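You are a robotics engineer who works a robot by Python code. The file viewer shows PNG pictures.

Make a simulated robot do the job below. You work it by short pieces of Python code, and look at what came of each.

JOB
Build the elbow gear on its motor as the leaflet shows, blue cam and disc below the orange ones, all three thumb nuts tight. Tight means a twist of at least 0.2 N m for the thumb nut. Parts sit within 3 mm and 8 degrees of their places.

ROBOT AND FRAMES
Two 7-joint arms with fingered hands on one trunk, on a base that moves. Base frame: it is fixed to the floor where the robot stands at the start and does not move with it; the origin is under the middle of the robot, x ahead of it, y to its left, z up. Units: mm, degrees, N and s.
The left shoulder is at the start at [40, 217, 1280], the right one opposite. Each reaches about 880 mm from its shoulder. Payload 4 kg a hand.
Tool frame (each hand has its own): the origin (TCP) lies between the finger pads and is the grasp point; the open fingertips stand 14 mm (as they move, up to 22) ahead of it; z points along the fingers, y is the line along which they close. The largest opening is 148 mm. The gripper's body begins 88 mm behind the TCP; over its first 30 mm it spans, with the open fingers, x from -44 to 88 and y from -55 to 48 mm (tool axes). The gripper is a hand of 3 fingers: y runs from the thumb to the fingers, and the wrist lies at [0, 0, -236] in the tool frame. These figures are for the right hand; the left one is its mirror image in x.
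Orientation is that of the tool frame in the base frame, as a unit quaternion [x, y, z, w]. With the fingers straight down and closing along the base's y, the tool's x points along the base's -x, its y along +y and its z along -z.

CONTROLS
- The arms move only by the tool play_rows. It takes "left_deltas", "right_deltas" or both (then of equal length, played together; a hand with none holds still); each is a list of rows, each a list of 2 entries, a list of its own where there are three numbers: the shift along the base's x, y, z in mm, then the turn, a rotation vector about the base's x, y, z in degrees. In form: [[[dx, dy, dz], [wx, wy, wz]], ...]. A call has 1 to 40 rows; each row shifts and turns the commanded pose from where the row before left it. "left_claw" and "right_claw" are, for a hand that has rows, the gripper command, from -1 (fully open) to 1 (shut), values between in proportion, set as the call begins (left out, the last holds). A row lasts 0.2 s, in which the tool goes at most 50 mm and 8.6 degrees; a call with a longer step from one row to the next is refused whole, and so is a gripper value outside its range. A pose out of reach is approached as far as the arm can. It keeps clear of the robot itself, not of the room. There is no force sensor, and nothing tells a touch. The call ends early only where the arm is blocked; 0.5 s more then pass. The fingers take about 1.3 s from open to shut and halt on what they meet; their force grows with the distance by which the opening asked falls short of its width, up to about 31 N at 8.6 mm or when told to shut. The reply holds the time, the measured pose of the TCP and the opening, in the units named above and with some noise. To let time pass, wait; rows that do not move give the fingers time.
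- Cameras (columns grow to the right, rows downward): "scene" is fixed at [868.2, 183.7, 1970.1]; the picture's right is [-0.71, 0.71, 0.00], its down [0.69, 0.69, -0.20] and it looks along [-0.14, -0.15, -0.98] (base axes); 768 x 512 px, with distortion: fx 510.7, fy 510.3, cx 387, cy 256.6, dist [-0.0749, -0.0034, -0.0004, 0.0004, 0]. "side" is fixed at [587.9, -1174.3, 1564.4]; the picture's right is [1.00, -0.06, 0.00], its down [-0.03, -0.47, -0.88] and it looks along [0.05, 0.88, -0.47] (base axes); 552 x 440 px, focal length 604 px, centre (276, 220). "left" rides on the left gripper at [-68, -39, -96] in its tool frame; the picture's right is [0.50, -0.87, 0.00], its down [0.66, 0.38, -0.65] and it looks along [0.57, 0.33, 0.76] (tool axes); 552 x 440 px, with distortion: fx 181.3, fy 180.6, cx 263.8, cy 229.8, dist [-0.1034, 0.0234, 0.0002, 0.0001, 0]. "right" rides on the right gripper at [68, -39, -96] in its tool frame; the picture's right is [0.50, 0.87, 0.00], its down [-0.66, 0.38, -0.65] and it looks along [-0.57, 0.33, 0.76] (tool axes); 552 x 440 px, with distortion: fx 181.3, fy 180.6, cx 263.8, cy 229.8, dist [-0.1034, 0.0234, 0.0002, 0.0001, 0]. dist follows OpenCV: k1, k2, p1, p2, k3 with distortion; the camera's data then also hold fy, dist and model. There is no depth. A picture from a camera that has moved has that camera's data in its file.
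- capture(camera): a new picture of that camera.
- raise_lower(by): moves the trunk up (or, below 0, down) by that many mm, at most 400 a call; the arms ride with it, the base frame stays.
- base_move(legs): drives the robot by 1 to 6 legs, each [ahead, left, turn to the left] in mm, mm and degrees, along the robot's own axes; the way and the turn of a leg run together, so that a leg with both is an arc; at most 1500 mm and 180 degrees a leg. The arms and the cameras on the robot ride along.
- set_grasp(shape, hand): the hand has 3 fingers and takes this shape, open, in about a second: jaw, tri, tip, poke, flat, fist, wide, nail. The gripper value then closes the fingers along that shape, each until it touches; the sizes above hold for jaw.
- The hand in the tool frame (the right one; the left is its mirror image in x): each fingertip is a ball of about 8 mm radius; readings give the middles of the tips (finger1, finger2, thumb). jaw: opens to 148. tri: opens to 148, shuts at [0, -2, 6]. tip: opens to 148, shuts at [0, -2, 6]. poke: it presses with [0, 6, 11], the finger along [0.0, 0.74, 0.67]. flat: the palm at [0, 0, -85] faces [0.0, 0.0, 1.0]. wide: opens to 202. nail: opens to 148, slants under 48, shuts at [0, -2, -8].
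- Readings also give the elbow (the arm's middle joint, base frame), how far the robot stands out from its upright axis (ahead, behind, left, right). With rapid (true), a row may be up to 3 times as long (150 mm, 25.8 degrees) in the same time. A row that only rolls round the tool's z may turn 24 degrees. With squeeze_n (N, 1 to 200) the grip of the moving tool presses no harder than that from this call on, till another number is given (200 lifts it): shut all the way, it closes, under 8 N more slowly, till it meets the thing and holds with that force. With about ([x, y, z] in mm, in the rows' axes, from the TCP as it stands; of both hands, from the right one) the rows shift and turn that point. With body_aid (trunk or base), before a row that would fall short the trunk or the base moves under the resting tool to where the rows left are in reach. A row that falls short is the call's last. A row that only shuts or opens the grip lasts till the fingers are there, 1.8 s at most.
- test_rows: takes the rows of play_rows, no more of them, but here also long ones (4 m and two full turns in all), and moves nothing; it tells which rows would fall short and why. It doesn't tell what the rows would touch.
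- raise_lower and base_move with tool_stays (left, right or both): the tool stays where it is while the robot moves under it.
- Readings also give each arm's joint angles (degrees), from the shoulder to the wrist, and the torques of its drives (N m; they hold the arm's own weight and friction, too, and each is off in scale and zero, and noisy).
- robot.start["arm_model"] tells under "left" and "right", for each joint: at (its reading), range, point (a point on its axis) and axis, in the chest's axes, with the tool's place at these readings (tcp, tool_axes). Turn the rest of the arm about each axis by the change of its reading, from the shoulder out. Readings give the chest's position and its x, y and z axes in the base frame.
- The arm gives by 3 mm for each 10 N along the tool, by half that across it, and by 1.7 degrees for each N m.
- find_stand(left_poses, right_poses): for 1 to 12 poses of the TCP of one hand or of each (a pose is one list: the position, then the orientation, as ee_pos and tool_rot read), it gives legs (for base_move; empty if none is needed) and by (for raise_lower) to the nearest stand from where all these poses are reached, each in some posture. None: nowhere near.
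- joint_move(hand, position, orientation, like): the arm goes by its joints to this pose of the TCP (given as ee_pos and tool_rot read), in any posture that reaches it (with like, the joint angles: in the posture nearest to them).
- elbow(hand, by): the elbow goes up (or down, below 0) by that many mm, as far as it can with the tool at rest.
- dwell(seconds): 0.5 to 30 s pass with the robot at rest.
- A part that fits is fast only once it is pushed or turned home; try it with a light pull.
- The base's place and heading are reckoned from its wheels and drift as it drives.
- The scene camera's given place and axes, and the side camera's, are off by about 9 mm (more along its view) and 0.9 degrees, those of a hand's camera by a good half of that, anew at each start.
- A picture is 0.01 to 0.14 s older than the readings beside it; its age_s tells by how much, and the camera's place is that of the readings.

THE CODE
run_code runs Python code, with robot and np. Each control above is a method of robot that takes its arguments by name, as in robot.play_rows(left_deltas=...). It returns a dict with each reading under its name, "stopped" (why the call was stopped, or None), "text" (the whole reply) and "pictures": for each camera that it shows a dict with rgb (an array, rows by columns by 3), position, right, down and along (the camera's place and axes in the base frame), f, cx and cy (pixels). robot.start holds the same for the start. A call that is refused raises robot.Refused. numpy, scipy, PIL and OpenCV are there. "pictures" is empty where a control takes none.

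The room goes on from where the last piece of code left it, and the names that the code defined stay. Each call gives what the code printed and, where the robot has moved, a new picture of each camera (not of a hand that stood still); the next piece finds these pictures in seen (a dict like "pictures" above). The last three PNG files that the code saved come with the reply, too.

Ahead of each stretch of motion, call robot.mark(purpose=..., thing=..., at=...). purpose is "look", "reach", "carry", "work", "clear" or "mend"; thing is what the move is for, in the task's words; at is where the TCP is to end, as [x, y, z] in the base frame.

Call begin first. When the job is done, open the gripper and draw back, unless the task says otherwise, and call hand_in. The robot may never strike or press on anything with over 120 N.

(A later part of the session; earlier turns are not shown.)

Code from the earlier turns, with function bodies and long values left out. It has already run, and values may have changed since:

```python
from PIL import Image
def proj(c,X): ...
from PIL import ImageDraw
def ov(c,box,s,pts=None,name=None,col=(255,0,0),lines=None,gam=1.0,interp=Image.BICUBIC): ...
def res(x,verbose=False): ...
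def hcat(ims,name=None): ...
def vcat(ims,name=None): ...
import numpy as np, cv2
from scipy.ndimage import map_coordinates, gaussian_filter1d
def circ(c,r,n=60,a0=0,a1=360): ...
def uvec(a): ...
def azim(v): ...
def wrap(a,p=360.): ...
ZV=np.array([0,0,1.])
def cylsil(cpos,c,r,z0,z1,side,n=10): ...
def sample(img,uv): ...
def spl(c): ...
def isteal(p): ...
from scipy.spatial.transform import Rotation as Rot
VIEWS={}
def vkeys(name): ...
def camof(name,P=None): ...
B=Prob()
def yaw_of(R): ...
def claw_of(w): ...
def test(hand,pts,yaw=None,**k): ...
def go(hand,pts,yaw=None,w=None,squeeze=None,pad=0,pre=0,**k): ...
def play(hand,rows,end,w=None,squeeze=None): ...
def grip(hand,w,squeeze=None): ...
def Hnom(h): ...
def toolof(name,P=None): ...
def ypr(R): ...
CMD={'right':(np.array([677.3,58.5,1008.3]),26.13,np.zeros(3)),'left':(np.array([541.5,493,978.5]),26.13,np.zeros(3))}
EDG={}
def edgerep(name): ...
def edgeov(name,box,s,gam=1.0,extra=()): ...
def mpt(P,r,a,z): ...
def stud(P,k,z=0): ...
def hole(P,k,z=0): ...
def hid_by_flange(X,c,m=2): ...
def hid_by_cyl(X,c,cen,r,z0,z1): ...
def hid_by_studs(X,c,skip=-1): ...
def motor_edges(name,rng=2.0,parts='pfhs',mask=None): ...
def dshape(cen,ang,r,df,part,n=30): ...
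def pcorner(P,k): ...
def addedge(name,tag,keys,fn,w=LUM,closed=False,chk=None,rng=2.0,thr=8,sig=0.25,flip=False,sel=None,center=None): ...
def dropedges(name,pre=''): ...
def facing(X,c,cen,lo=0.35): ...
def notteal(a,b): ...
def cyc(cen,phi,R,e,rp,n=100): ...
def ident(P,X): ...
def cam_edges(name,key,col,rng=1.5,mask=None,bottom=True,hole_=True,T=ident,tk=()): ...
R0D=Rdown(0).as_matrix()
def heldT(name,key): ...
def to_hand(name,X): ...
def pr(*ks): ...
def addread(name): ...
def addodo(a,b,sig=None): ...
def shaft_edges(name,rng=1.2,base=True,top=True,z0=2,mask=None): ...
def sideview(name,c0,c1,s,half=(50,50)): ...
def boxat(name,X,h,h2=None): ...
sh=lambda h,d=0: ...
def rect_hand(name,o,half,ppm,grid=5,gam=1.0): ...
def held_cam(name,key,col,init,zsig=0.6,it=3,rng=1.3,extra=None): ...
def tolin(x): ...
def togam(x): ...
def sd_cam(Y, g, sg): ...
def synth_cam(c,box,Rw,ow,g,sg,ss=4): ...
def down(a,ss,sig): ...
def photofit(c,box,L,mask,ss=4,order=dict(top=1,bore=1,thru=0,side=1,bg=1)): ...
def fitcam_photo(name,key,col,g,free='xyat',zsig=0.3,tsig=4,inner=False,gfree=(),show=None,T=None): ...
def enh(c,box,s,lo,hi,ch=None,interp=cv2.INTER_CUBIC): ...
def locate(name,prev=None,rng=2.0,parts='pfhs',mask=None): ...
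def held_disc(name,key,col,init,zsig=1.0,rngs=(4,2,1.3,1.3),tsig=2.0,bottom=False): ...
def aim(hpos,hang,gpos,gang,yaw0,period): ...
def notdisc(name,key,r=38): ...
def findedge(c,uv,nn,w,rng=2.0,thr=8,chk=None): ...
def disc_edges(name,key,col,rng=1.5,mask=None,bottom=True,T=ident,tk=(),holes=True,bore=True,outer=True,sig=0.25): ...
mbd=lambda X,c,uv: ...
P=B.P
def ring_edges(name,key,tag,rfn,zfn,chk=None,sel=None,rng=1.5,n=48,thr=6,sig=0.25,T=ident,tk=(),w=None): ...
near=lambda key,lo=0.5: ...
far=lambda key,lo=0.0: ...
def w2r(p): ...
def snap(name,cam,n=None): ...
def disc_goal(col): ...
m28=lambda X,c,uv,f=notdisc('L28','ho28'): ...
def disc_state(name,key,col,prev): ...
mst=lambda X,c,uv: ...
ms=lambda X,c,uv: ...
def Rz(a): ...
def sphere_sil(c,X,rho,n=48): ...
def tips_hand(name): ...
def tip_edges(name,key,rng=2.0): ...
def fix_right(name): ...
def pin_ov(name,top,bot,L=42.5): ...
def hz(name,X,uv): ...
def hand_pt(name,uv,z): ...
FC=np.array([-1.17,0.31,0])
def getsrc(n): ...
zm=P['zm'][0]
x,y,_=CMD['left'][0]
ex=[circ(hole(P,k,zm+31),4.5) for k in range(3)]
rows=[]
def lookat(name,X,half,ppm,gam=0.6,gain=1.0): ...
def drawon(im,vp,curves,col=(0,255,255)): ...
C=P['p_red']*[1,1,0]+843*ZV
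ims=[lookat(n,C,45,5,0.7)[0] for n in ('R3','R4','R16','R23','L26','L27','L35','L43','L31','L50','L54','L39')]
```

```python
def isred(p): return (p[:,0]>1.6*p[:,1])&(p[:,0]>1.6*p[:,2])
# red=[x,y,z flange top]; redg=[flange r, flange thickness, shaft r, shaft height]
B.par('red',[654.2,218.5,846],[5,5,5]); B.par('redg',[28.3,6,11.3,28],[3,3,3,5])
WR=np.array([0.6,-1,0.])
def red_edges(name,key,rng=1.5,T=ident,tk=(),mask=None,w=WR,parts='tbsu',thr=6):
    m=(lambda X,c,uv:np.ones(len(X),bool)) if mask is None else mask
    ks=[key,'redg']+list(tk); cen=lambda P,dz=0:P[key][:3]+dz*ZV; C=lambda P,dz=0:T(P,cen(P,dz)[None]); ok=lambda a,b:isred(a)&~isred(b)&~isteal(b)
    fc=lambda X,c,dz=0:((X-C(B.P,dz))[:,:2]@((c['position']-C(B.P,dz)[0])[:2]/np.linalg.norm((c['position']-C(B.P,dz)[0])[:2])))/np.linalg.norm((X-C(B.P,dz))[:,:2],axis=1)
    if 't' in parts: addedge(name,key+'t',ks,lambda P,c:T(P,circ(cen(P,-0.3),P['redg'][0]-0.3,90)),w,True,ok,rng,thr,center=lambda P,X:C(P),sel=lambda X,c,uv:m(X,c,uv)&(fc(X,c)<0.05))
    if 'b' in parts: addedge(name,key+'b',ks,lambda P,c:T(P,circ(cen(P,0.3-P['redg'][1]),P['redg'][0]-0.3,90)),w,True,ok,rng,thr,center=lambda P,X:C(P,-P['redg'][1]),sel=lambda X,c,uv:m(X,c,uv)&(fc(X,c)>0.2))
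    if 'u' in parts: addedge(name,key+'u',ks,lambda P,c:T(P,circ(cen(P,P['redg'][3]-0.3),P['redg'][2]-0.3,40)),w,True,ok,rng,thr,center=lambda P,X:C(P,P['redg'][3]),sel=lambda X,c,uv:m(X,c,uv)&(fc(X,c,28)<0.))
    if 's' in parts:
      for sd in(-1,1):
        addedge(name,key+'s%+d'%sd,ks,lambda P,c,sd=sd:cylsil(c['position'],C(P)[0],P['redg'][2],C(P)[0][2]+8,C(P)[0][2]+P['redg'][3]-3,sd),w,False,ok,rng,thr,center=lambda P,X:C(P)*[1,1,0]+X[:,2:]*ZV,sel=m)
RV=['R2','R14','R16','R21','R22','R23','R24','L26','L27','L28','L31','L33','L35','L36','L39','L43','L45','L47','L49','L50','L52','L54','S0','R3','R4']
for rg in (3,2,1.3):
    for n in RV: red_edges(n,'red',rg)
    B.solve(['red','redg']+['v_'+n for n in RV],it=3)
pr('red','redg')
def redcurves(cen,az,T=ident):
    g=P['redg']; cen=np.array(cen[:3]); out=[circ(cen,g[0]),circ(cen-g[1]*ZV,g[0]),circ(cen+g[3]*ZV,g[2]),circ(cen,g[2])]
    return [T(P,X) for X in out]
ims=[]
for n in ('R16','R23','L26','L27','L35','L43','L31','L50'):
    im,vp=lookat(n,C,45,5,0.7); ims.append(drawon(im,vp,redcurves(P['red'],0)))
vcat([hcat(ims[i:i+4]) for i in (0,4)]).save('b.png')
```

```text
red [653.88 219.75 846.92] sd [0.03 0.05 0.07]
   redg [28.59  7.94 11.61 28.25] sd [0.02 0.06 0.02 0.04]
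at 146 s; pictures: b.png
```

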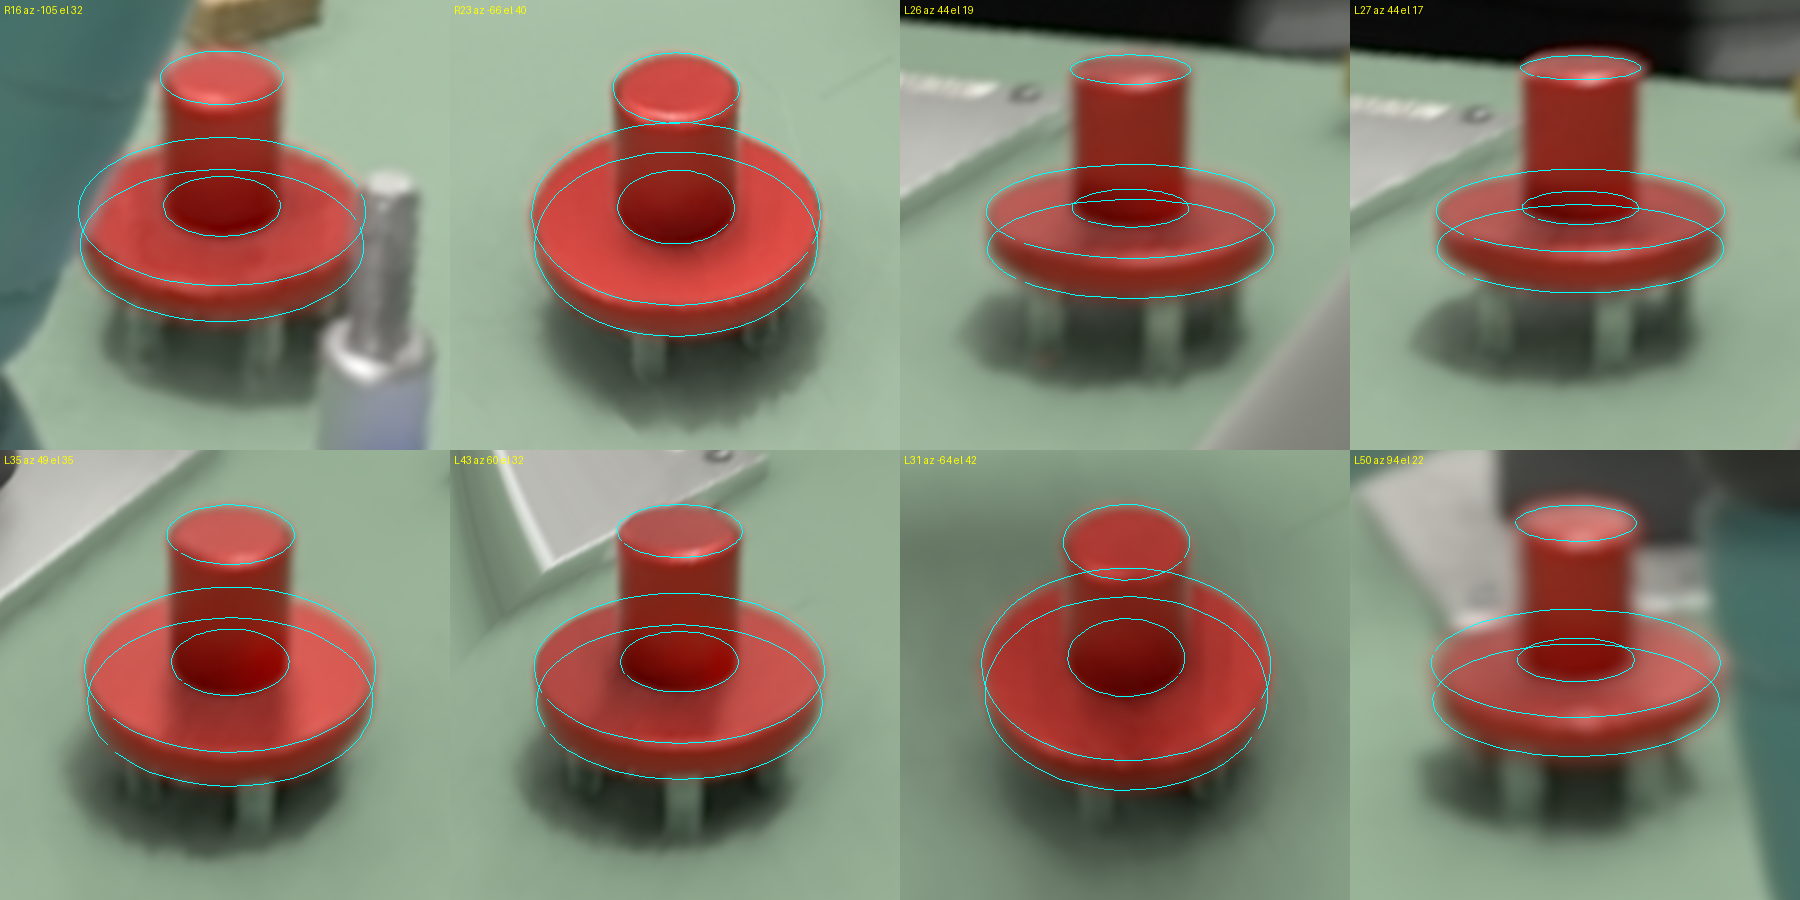

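```python
import matplotlib; matplotlib.use('Agg'); import matplotlib.pyplot as plt
fig,axs=plt.subplots(3,4,figsize=(18,11)); res=[]
for ax,n in zip(axs.ravel(),['R16','R21','R22','R23','L26','L27','L33','L35','L43','L31','L39','L50']):
    c=camof(n)
    B.par('tmp',P['red'],[5,5,0.5]); 
    for _ in range(2): red_edges(n,'tmp',1.5,parts='tb'); B.solve(['tmp'])
    cen=P['tmp'].copy()
    for t in 'tb': B.terms.pop(('e',n,'tmp'+t),None); EDG.pop((n,'tmp'+t),None)
    A=azim(c['position']-cen); a0=A+wrap(62.2-A,72); pc=cen*[1,1,0]+20.5*uvec(a0)
    v=c['position']-pc; rt=uvec(azim(v)+90); el=np.degrees(np.arctan2(c['position'][2]-825,np.linalg.norm(v[:2])))
    s=np.arange(-9,9.01,0.1); zs=np.arange(821,826.1,0.5)
    X=pc+s[:,None,None]*rt+zs[None,:,None]*ZV; col=sample(spl(VIEWS[n]),proj(c,X.reshape(-1,3)).reshape(len(s),len(zs),2)).mean(1)@[.3,.59,.11]
    g=gaussian_filter1d(col,2,order=1); i0=np.where((s>-6)&(s<-1))[0]; i1=np.where((s>1)&(s<6))[0]; e0=s[i0[g[i0].argmax()]]; e1=s[i1[g[i1].argmin()]]
    da=np.degrees((e0+e1)/2/20.5/np.cos(np.radians(a0-azim(v)))); print(n,'cen',cen-P['red'],'view',round(a0-A),'edges',round(e0,1),round(e1,1),'w',round(e1-e0,1),'az',round(62.2+da,1)); res.append(62.2+da)
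    ax.plot(s,col); ax.axvline(e0); ax.axvline(e1); ax.set_title(n)
print(np.median(res)); plt.tight_layout(); plt.savefig('b.png',dpi=70); plt.close()
pr('bds','ods','mot','ocs','bcs','discg')
```

```text
Traceback (most recent call last):
  File "code99", line 1, in <module>
    import matplotlib; matplotlib.use('Agg'); import matplotlib.pyplot as plt
    ^^^^^^^^^^^^^^^^^
ModuleNotFoundError: No module named 'matplotlib'
at 146 s; pictures: none, as the robot has not moved
```

```python
res=[]
for n in ['R16','R21','R22','R23','L26','L27','L33','L34','L35','L43','L44','L31','L39','L50']:
    c=camof(n)
    B.par('tmp',P['red'],[5,5,0.5]); 
    for _ in range(2): red_edges(n,'tmp',1.5,parts='tb'); B.solve(['tmp'])
    cen=P['tmp'].copy()
    for t in 'tb': B.terms.pop(('e',n,'tmp'+t),None); EDG.pop((n,'tmp'+t),None)
    A=azim(c['position']-cen); a0=A+wrap(62.2-A,72); pc=cen*[1,1,0]+20.5*uvec(a0)
    v=c['position']-pc; rt=uvec(azim(v)+90)
    s=np.arange(-9,9.01,0.1); zs=np.arange(821,826.1,0.5)
    X=pc+s[:,None,None]*rt+zs[None,:,None]*ZV; col=sample(spl(VIEWS[n]),proj(c,X.reshape(-1,3)).reshape(len(s),len(zs),2)).mean(1)@[.3,.59,.11]
    g=gaussian_filter1d(col,2,order=1); i0=np.where((s>-6)&(s<-1))[0]; i1=np.where((s>1)&(s<6))[0]; e0=s[i0[g[i0].argmax()]]; e1=s[i1[g[i1].argmin()]]
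    da=np.degrees((e0+e1)/2/20.5/np.cos(np.radians(a0-azim(v)))); print(n,'cen',cen-P['red'],'view',round(a0-A),'edges',round(e0,1),round(e1,1),'w',round(e1-e0,1),'az',round(62.2+da,1),col[::15].round()); res.append(62.2+da)
print(np.median(res))
pr('bds','ods','mot','ocs','bcs','discg')
```

```text
R16 cen [-0.41  0.64 -0.31] view 23 edges -2.6 4.1 w 6.7 az 64.5 [36. 34. 33. 34. 43. 54. 58. 64. 65. 47. 38. 37. 37.]
R21 cen [ 0.39 -0.8   0.53] view -15 edges -3.2 3.4 w 6.6 az 62.5 [45. 43. 39. 35. 46. 53. 49. 49. 43. 26. 28. 31. 29.]
R22 cen [ 0.6  -1.44  0.99] view -15 edges -3.3 3.3 w 6.6 az 62.2 [48. 47. 44. 42. 51. 54. 49. 46. 39. 26. 26. 29. 30.]
R23 cen [ 0.6  -1.53  1.05] view -15 edges -3.0 3.3 w 6.3 az 62.6 [43. 41. 38. 35. 46. 54. 48. 47. 39. 25. 26. 29. 30.]
L26 cen [0.61 0.55 0.21] view 18 edges -3.8 3.2 w 7.0 az 61.3 [29. 29. 28. 33. 47. 55. 59. 61. 52. 41. 41. 44. 46.]
L27 cen [0.46 0.43 0.17] view 18 edges -3.7 3.0 w 6.7 az 61.2 [33. 33. 30. 34. 53. 60. 62. 62. 52. 42. 43. 46. 48.]
L33 cen [0.23 0.2  0.14] view 13 edges -3.4 3.3 w 6.7 az 62.1 [21. 21. 17. 16. 34. 47. 50. 54. 44. 28. 32. 39. 43.]
L34 cen [ 1.14 -0.06  0.72] view 13 edges -3.6 3.2 w 6.8 az 61.6 [23. 23. 18. 19. 37. 46. 48. 52. 43. 30. 35. 41. 48.]
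L35 cen [-0.07 -0.1  -0.15] view 14 edges -3.4 3.3 w 6.7 az 62.1 [24. 22. 17. 16. 36. 49. 53. 57. 46. 26. 30. 35. 40.]
L43 cen [ 0.05  0.03 -0.05] view 3 edges -3.4 3.3 w 6.7 az 62.1 [23. 22. 21. 18. 40. 51. 51. 55. 43. 20. 22. 24. 30.]
L44 cen [1.59 1.09 0.71] view 3 edges -3.3 3.4 w 6.7 az 62.3 [25. 24. 22. 20. 39. 50. 50. 54. 45. 25. 26. 29. 36.]
L31 cen [ 0.27 -0.48  0.41] view -17 edges -3.1 3.4 w 6.5 az 62.6 [37. 36. 35. 34. 39. 43. 39. 37. 31. 22. 23. 25. 24.]
L39 cen [-0.19  1.48 -0.79] view 1 edges -3.7 2.7 w 6.4 az 60.8 [34. 32. 32. 37. 46. 51. 52. 48. 40. 33. 30. 31. 32.]
L50 cen [ 0.17 -0.88 -0.37] view -31 edges -3.1 4.1 w 7.2 az 63.9 [41. 37. 35. 38. 48. 58. 59. 54. 45. 32. 21. 20. 22.]
62.13004227956898
   bds [648.05  46.49 892.45 -68.62] sd None
   ods [646.41  51.54 903.79 -69.15] sd None
   mot [647.05  49.03  21.17] sd None
   ocs [646.08  51.17 903.38 893.61] sd None
   bcs [648.42  46.59 891.3  -68.8 ] sd None
   discg [ 2.5   6.22 10.09 20.52  6.25 11.63] sd None
at 146 s; pictures: none, as the robot has not moved
```

```python
def Rzv(a,v): return Rot.from_euler('z',a,degrees=True).apply(np.r_[v[0],v[1],0])
tg=w2r(P['red']-Rzv(92.1,FC))-np.array([-1.9,-0.2,2.5]); print(tg)
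robot.mark(purpose='reach',thing='red output',at=[float(tg[0]),float(tg[1]),862.5])
r=go('left',[[622,110,970],[tg[0]-2,tg[1]-8,950],[tg[0],tg[1],895]],92.4,w=38)
snap('L56','left'); n='L56'
B.par('tmp',P['red'],[5,5,0.7])
for rg in (3,1.5,1.5): red_edges(n,'tmp',rg); B.solve(['tmp'])
p,R=toolof(n); fc=p+R@R0D.T@np.r_[FC[:2],0]; print('red seen',P['tmp'],'finger centre',fc,'d',P['tmp']-fc); edgerep(n)
edgeov(n,boxat(n,P['red'],50),8,extra=redcurves(P['tmp'],0)).save('b.png')
```

```text
[654.46 223.   844.42]
stopped None t 150.4 base [238.1, -62.5, 3.7] chest [245.2, -64.2, 1070.8]
left [652.1 224.  897.8] yaw,ty,tx [92.51  0.17  0.32] open 37.2 elbow [485.3, 447.2, 1112.5]
   q [100.7, 54.3, -91.8, 117.5, -119.4, 114.5, 24.5] tau [15.77, -1.97, 6.72, -1.98, -0.12, -0.12, -0.06] tips [[-22.5, 13.9, 6.5], [24.1, 13.0, 5.6], [0.1, -26.7, 6.5]]
   rows 18 cmd [654.46 223.   895.  ] 92.4 meas-cmd [-2.36  1.    2.8 ]
L56 tool from camera [653.83 221.85 898.01] [92.07  0.08  0.29] (reckoned)-cmd [-2.22  0.72  3.01]
red seen [654.24 217.98 846.62] finger centre [653.56 220.67 898.  ] d [  0.68  -2.69 -51.38]
L56 tmpt:18 +0.11/0.58 tmpb:40 +0.07/0.48 tmpu:17 +0.10/0.39
at 150 s; pictures: scene, left, side, b.png
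```

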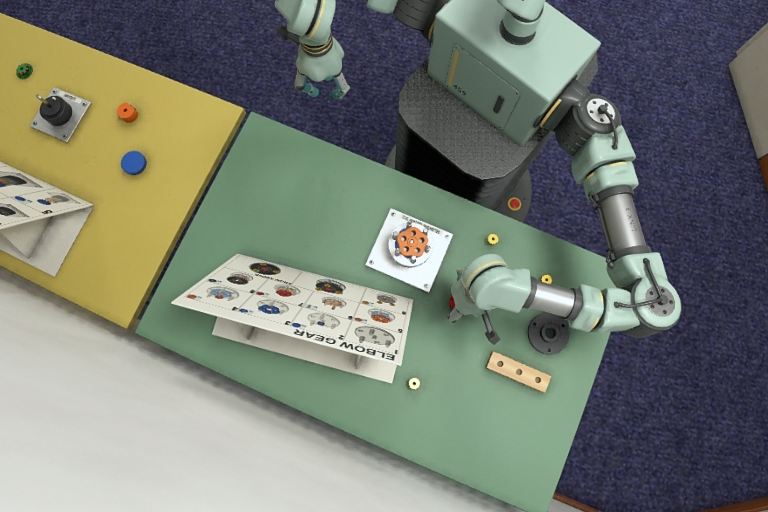

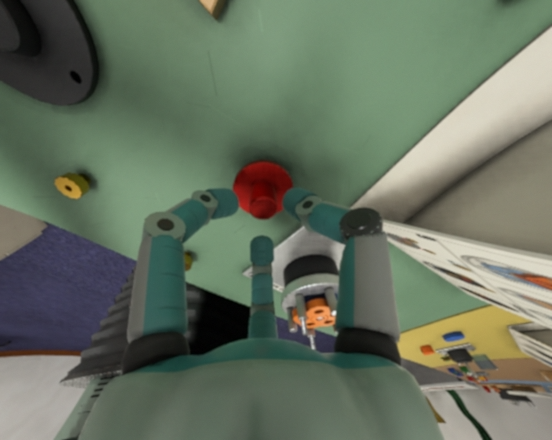

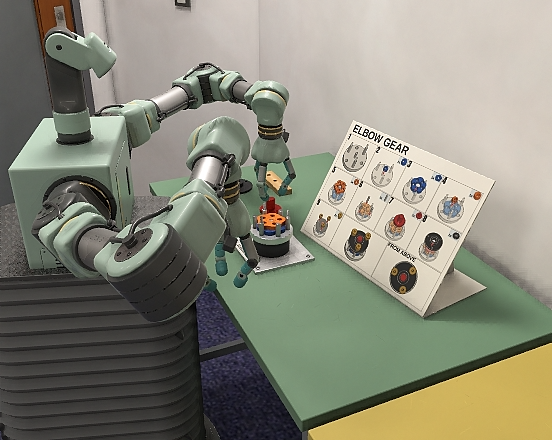

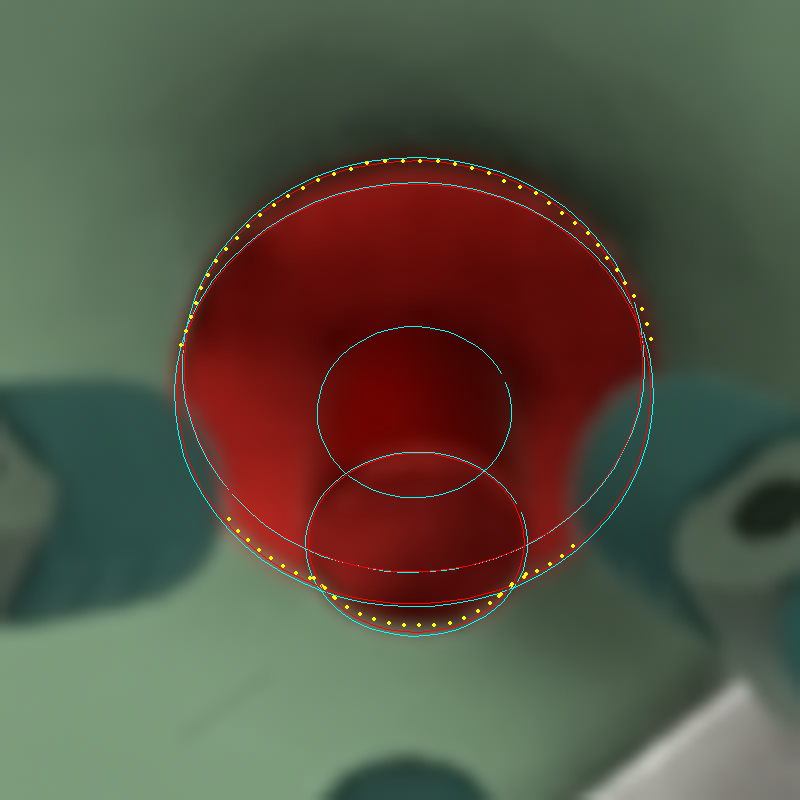

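```python
for t in ('t','b','u','s-1','s+1'): B.terms.pop(('e',n,'tmp'+t),None); EDG.pop((n,'tmp'+t),None)
for rg in (3,1.5,1.5): red_edges(n,'red',rg); B.solve(['v_'+n])
p,R=toolof(n); fc=p+R@R0D.T@np.r_[FC[:2],0]; d=P['red']-fc; print(p,ypr(R),d)
x,y,_=CMD['left'][0]
r=go('left',[[x+d[0]+0.3,y+d[1]-0.4,862.3]],step=12)
snap('L57','left'); n='L57'
for rg in (3,1.5,1.5): red_edges(n,'red',rg); B.solve(['v_'+n])
p,R=toolof(n); fc=p+R@R0D.T@np.r_[FC[:2],0]; d=P['red']-fc; print(p,ypr(R),d); edgerep(n)
def redpins(cen,az,T=ident,k=None):
    return [T(P,circ(np.array(cen[:3])+20.5*uvec(az+72*j)-26.4*ZV,3.4,24)) for j in (range(5) if k is None else k)]
hcat([edgeov(n,boxat(n,P['red'],55),7,gam=0.6,extra=redcurves(P['red'],0)+redpins(P['red'],62.1,k=[0])),ov(camof(n),boxat(n,P['red'],55),7,gam=0.5)]).save('b.png')
```

```text
[653.48 223.5  898.17] [92.12  0.13  0.34] [  0.67  -2.56 -51.24]
stopped None t 151.6 base [238.1, -62.5, 3.7] chest [245.2, -64.1, 1070.8]
left [653.7 220.2 866.2] yaw,ty,tx [92.51  0.17  0.32] open 37.2 elbow [487.8, 445.9, 1098.1]
   q [96.5, 53.9, -92.3, 118.2, -121.5, 111.1, 27.2] tau [15.64, -0.36, 6.54, -1.42, -0.17, -0.14, -0.05] tips [[-22.5, 13.9, 6.5], [24.1, 13.0, 5.6], [0.1, -26.7, 6.5]]
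   rows 4 cmd [655.43 220.04 862.3 ] 92.4 meas-cmd [-1.73  0.16  3.9 ]
L57 tool from camera [655.47 218.63 866.19] [92.22  0.16  0.34] (reckoned)-cmd [-1.54  0.47  3.89]
[654.89 220.13 867.36] [92.21  0.18  0.36] [ -0.74   0.8  -20.43]
L57 redt:23 +0.07/0.28 redb:23 +0.14/0.48 redu:20 +0.07/0.22
at 152 s; pictures: scene, left, side, b.png
```

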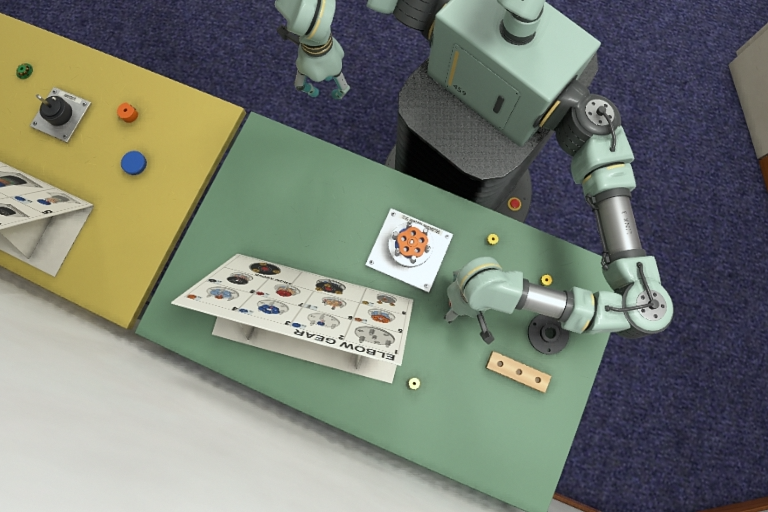

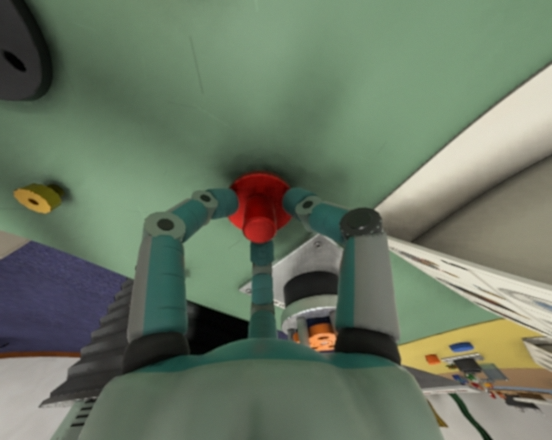

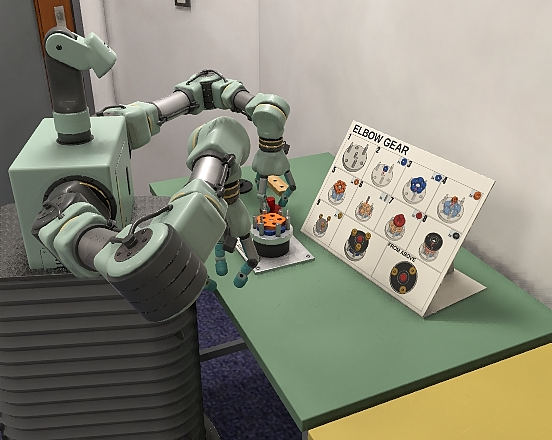

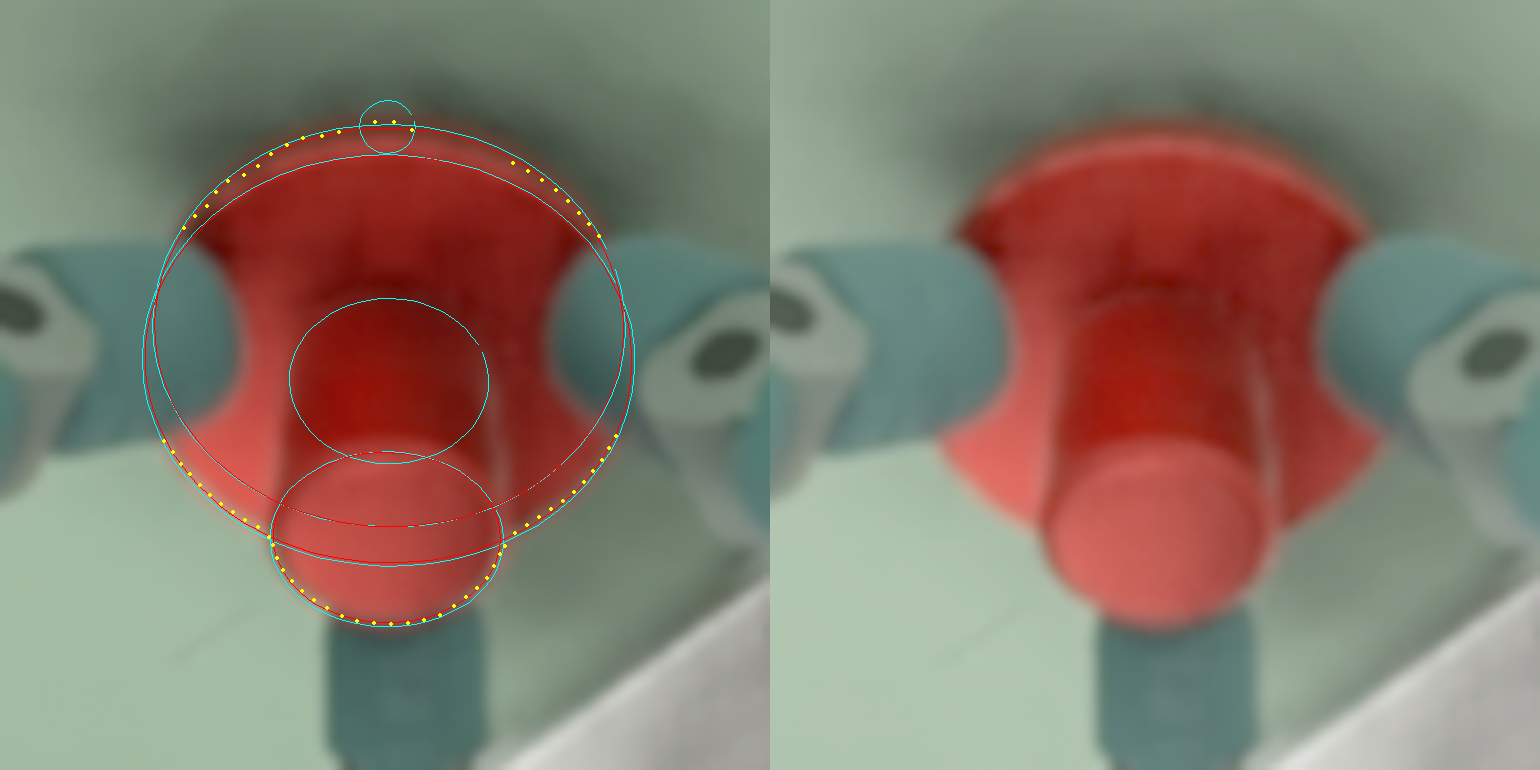

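```python
x,y,z=CMD['left'][0]
r=go('left',[[x-0.7,y+0.6,z-2]])
r=grip('left',0,7.5)
snap('L58','left'); n='L58'
def held_red(name,key,init,it=(3,1.5,1.5),zs=0.8):
    B.par(key,init,[5,5,zs]); B.par(key+'_t',[0,0],2.0); T=heldT(name,key)
    for rg in it: red_edges(name,key,rg,T=T,tk=[key+'_t'],parts='tbu'); B.solve([key,key+'_t'])
    pr(key,key+'_t'); edgerep(name); return T
T=held_red(n,'hr58',[FC[0],FC[1],-18.5])
hcat([edgeov(n,boxat(n,P['red'],55),7,gam=0.6,extra=redcurves(P['hr58'],0,T)+redpins(P['hr58'],-30,T,k=[0])),ov(camof(n),boxat(n,P['red'],55),7,gam=0.5)]).save('b.png')
```

```text
stopped None t 152.2 base [238.1, -62.5, 3.7] chest [245.2, -64.2, 1070.8]
left [652.7 220.  864.3] yaw,ty,tx [92.51  0.17  0.32] open 37.2 elbow [489.4, 447.1, 1096.2]
   q [96.2, 54.0, -92.3, 118.4, -121.7, 110.8, 27.4] tau [15.67, -0.31, 6.47, -1.3, -0.19, -0.16, -0.05] tips [[-22.5, 13.9, 6.5], [24.1, 13.0, 5.6], [0.1, -26.7, 6.5]]
   rows 1 cmd [654.73 220.64 860.3 ] 92.4 meas-cmd [-2.03 -0.64  4.  ]
stopped None t 153.7 base [238.1, -62.5, 3.7] chest [245.2, -64.2, 1070.8]
left [653.  222.1 863. ] yaw,ty,tx [92.51  0.17  0.32] open 19.5 elbow [487.1, 445.0, 1098.0]
   q [96.2, 54.1, -92.4, 118.4, -121.7, 110.7, 27.4] tau [16.12, -1.26, 6.67, -1.4, -0.11, -0.1, -0.06] tips [[-15.5, 9.1, 5.6], [16.1, 9.4, 5.7], [-0.1, -18.4, 6.6]]
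   rows 1 cmd [654.73 220.64 860.3 ] 92.4 meas-cmd [-1.73  1.46  2.7 ]
L58 tool from camera [654.35 218.37 865.05] [92.28  0.1   0.26] (reckoned)-cmd [-1.96 -0.4   4.75]
   hr58 [ -2.6    0.65 -17.92] sd [0.11 0.08 0.15]
   hr58_t [-0.09  0.33] sd [0.18 0.2 ]
L58 hr58t:14 +0.05/0.17 hr58b:17 +0.15/0.48 hr58u:20 -0.04/0.26
at 154 s; pictures: scene, left, side, b.png
```

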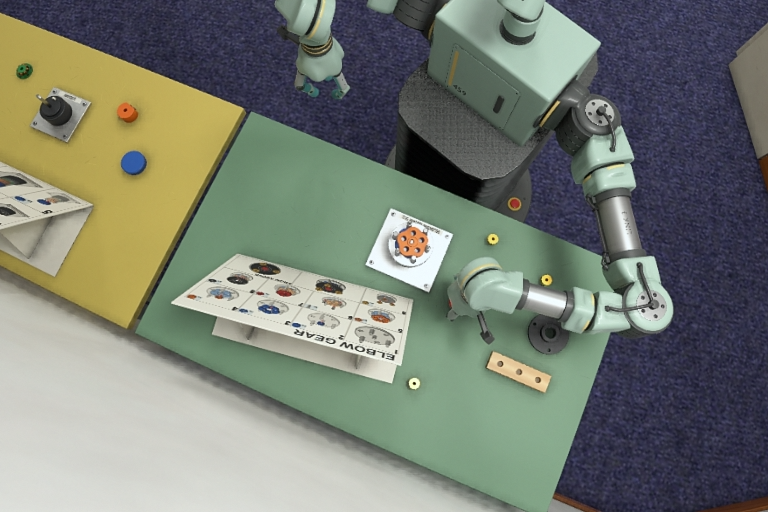

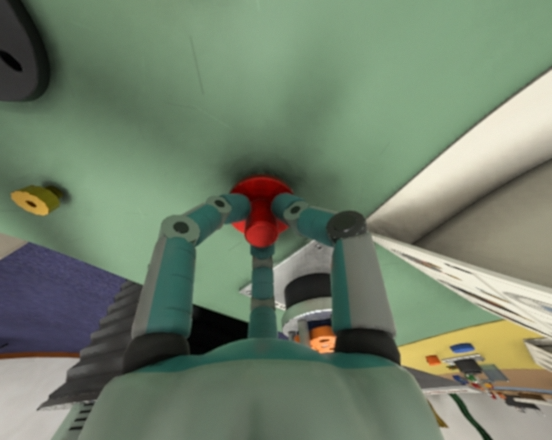

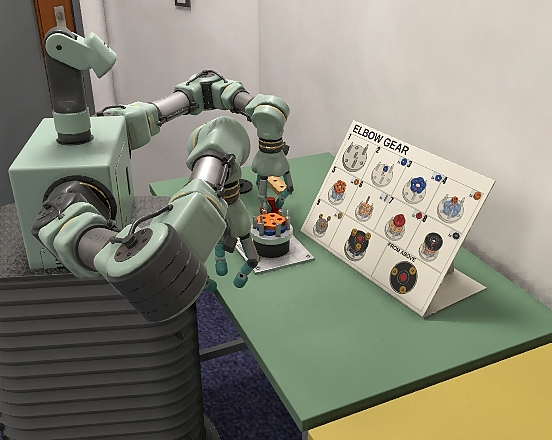

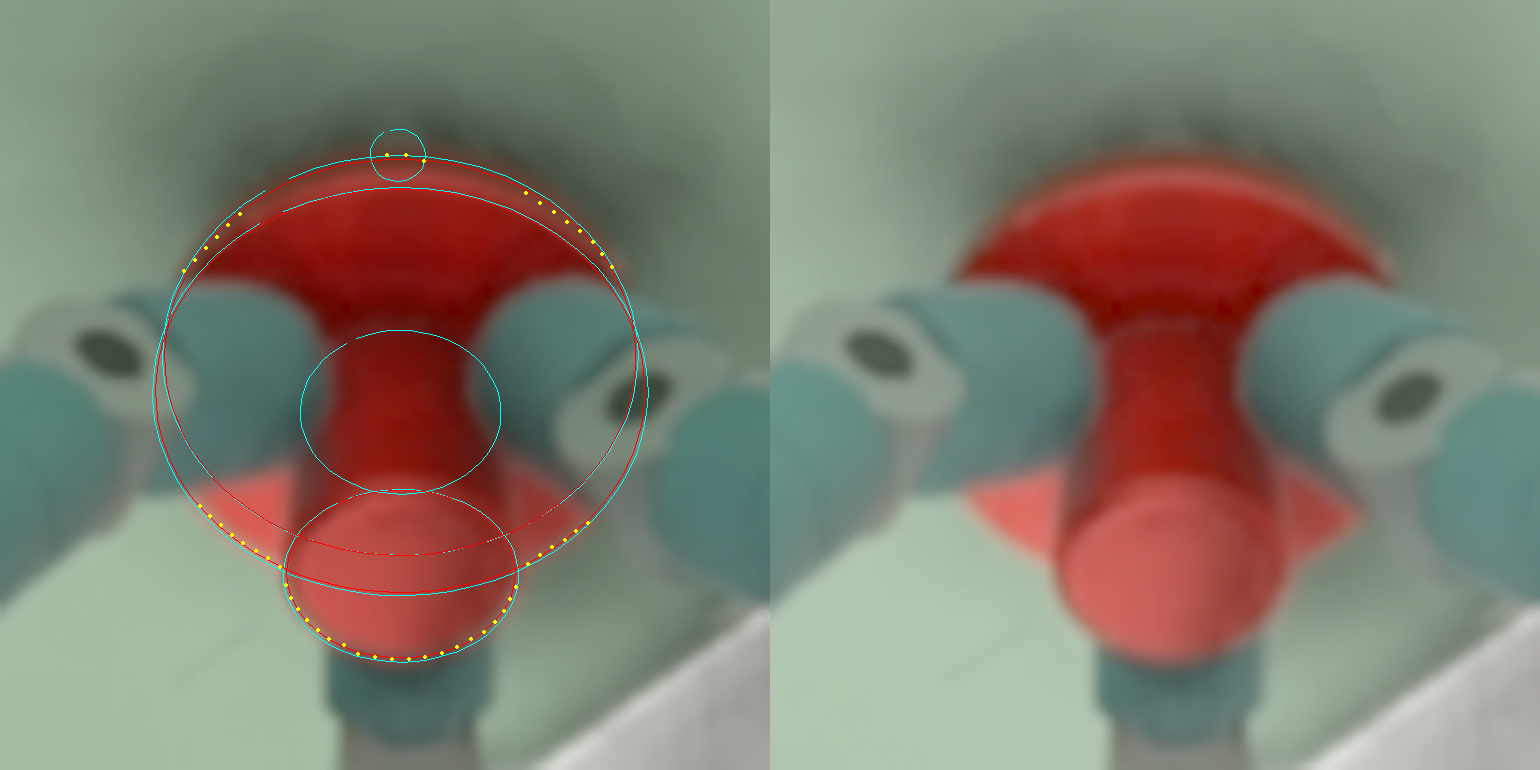

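```python
M0=np.r_[P['mot'][:2],0]
tg=w2r(M0+1.0*uvec(111.2)-Rzv(33.25,(-1.8,0.5)))-np.array([-1.9,0,0]); print(tg)
robot.mark(purpose='carry',thing='red output',at=[float(tg[0]),float(tg[1]),926])
x,y,z=CMD['left'][0]
r=go('left',[[x,y,965],[652,170,995],[tg[0],tg[1]+1,1012],[tg[0],tg[1],953.5]],33.5,yspan=(0.12,0.85),step=30)
snap('L59','left'); snap('D59','side',16); snap('R59','right',16); n='L59'
p,R=locate(n,rng=3,mask=lambda X,c,uv:mst(X,c,uv),parts='pf'); edgerep(n)
T=held_red(n,'hr59',P['hr58']); cen=T(P,P['hr59'][None])[0]; print(cen,cen-M0)
ex=redcurves(P['hr59'],0,T)+redpins(P['hr59'],-30.15,T)
hcat([edgeov(n,boxat(n,cen,55),7,gam=0.7,extra=ex[:5]),edgeov('D59',boxat('D59',cen-15*ZV,32),12,extra=ex)]).save('b.png')
```

```text
[649.65  52.37   0.  ]
stopped None t 157.7 base [238.1, -62.5, 3.7] chest [246.3, -65.5, 1071.2]
left [647.8  51.9 956.1] yaw,ty,tx [33.83  0.03  0.11] open 19.2 elbow [576.7, 322.9, 1169.7]
   q [107.4, 28.7, -88.8, 113.8, -109.6, 113.2, -11.2] tau [18.15, 0.03, 6.51, -2.64, -0.14, -0.13, -0.13] tips [[-15.6, 8.2, 6.1], [15.7, 9.2, 5.0], [0.3, -16.4, 5.6]]
   rows 14 cmd [649.65  52.37 953.5 ] 33.5 meas-cmd [-1.85 -0.47  2.6 ]
L59 tool from camera [649.54  50.04 956.51] [33.45  0.01  0.07] (reckoned)-cmd [-0.82 -0.48  3.01]
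R59 tool from camera [ 547.42 -309.05  989.55] [69.13  0.34  0.13] (reckoned)-cmd [-0.23 -1.73 -1.45]
L59 tool [649.21  51.03 956.21] [33.48  0.03  0.09] -cmd [-0.45 -1.34  2.71] sd [0.18 0.17 0.11]
L59 pl0:50 +0.00/0.11 pl1:50 -0.02/0.11 pl2:35 -0.06/0.20 pl3:12 -0.06/0.20 fl:37 +0.08/0.30
   hr59 [ -1.35  -0.16 -15.97] sd [0.14 0.1  0.18]
   hr59_t [0.65 2.55] sd [0.17 0.19]
L59 pl0:50 +0.00/0.11 pl1:50 -0.02/0.11 pl2:35 -0.06/0.20 pl3:12 -0.06/0.20 fl:37 +0.08/0.30 hr59t:15 +0.04/0.15 hr59b:6 -0.06/0.29 hr59u:19 -0.11/0.20
[648.17  50.18 940.24] [  1.12   1.15 940.24]
at 158 s; pictures: scene, left, side, b.png
```

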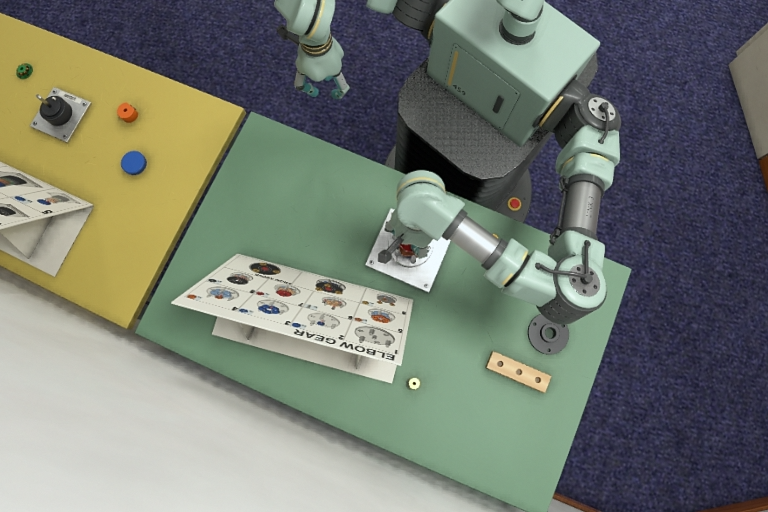

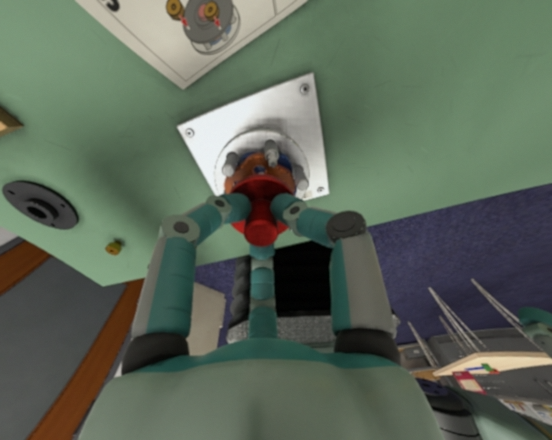

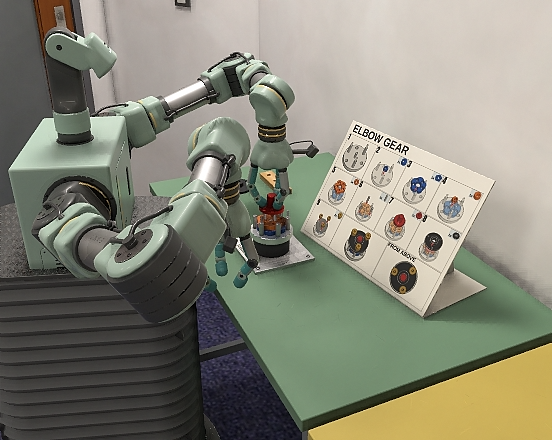

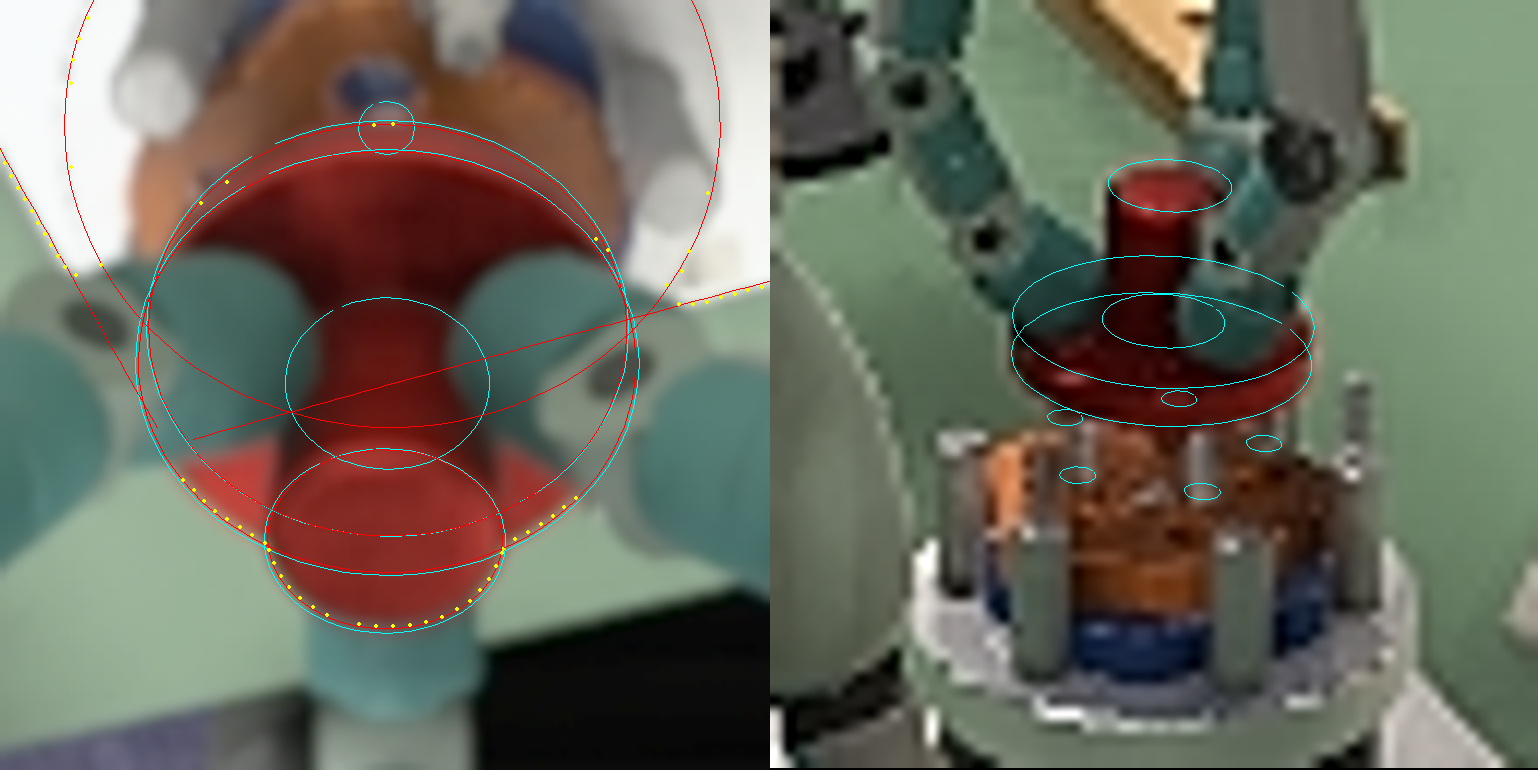

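```python
B.par('hr59',[-1.4,0.3,-18.3],[5,5,0.8]); B.par('hr59_t',[0,0],0.5); T=heldT('L59','hr59')
for t in 'tbu': B.terms.pop(('e','L59','hr59'+t),None); EDG.pop(('L59','hr59'+t),None)
ex=redcurves(P['hr59'],0,T); cen=T(P,P['hr59'][None])[0]; print(cen-M0)
def pinlines(cen,az,T,c):
    out=[]
    for j in range(5):
        q=T(P,(np.array(cen[:3])+20.5*uvec(az+72*j))[None])[0]
        for sd in(-1,1): out.append(cylsil(c['position'],q,3.4,q[2]-26.4,q[2]-7,sd))
    return out
mo=[circ(hole(P,k,zm+31),4.5) for k in range(3)]+[circ(stud(P,k,zm+49.3),2.5) for k in range(3)]
im,vp=lookat('D59',cen-15*ZV,55,8,0.6)
im2,vp2=lookat('R59',cen-15*ZV,55,8,0.6)
vcat([hcat([im,drawon(im,vp,ex+mo+pinlines(P['hr59'],-30.15,T,camof('D59')))]),hcat([im2,drawon(im2,vp2,ex+mo+pinlines(P['hr59'],-30.15,T,camof('R59')))])]).save('b.png')
hcat([ov(camof(m),(222,165,302,255),9,gam=0.6) for m in('L58','L59')]).save('a.png')
```

```text
[  0.81   1.51 937.91]
at 158 s; pictures: b.png, a.png
```

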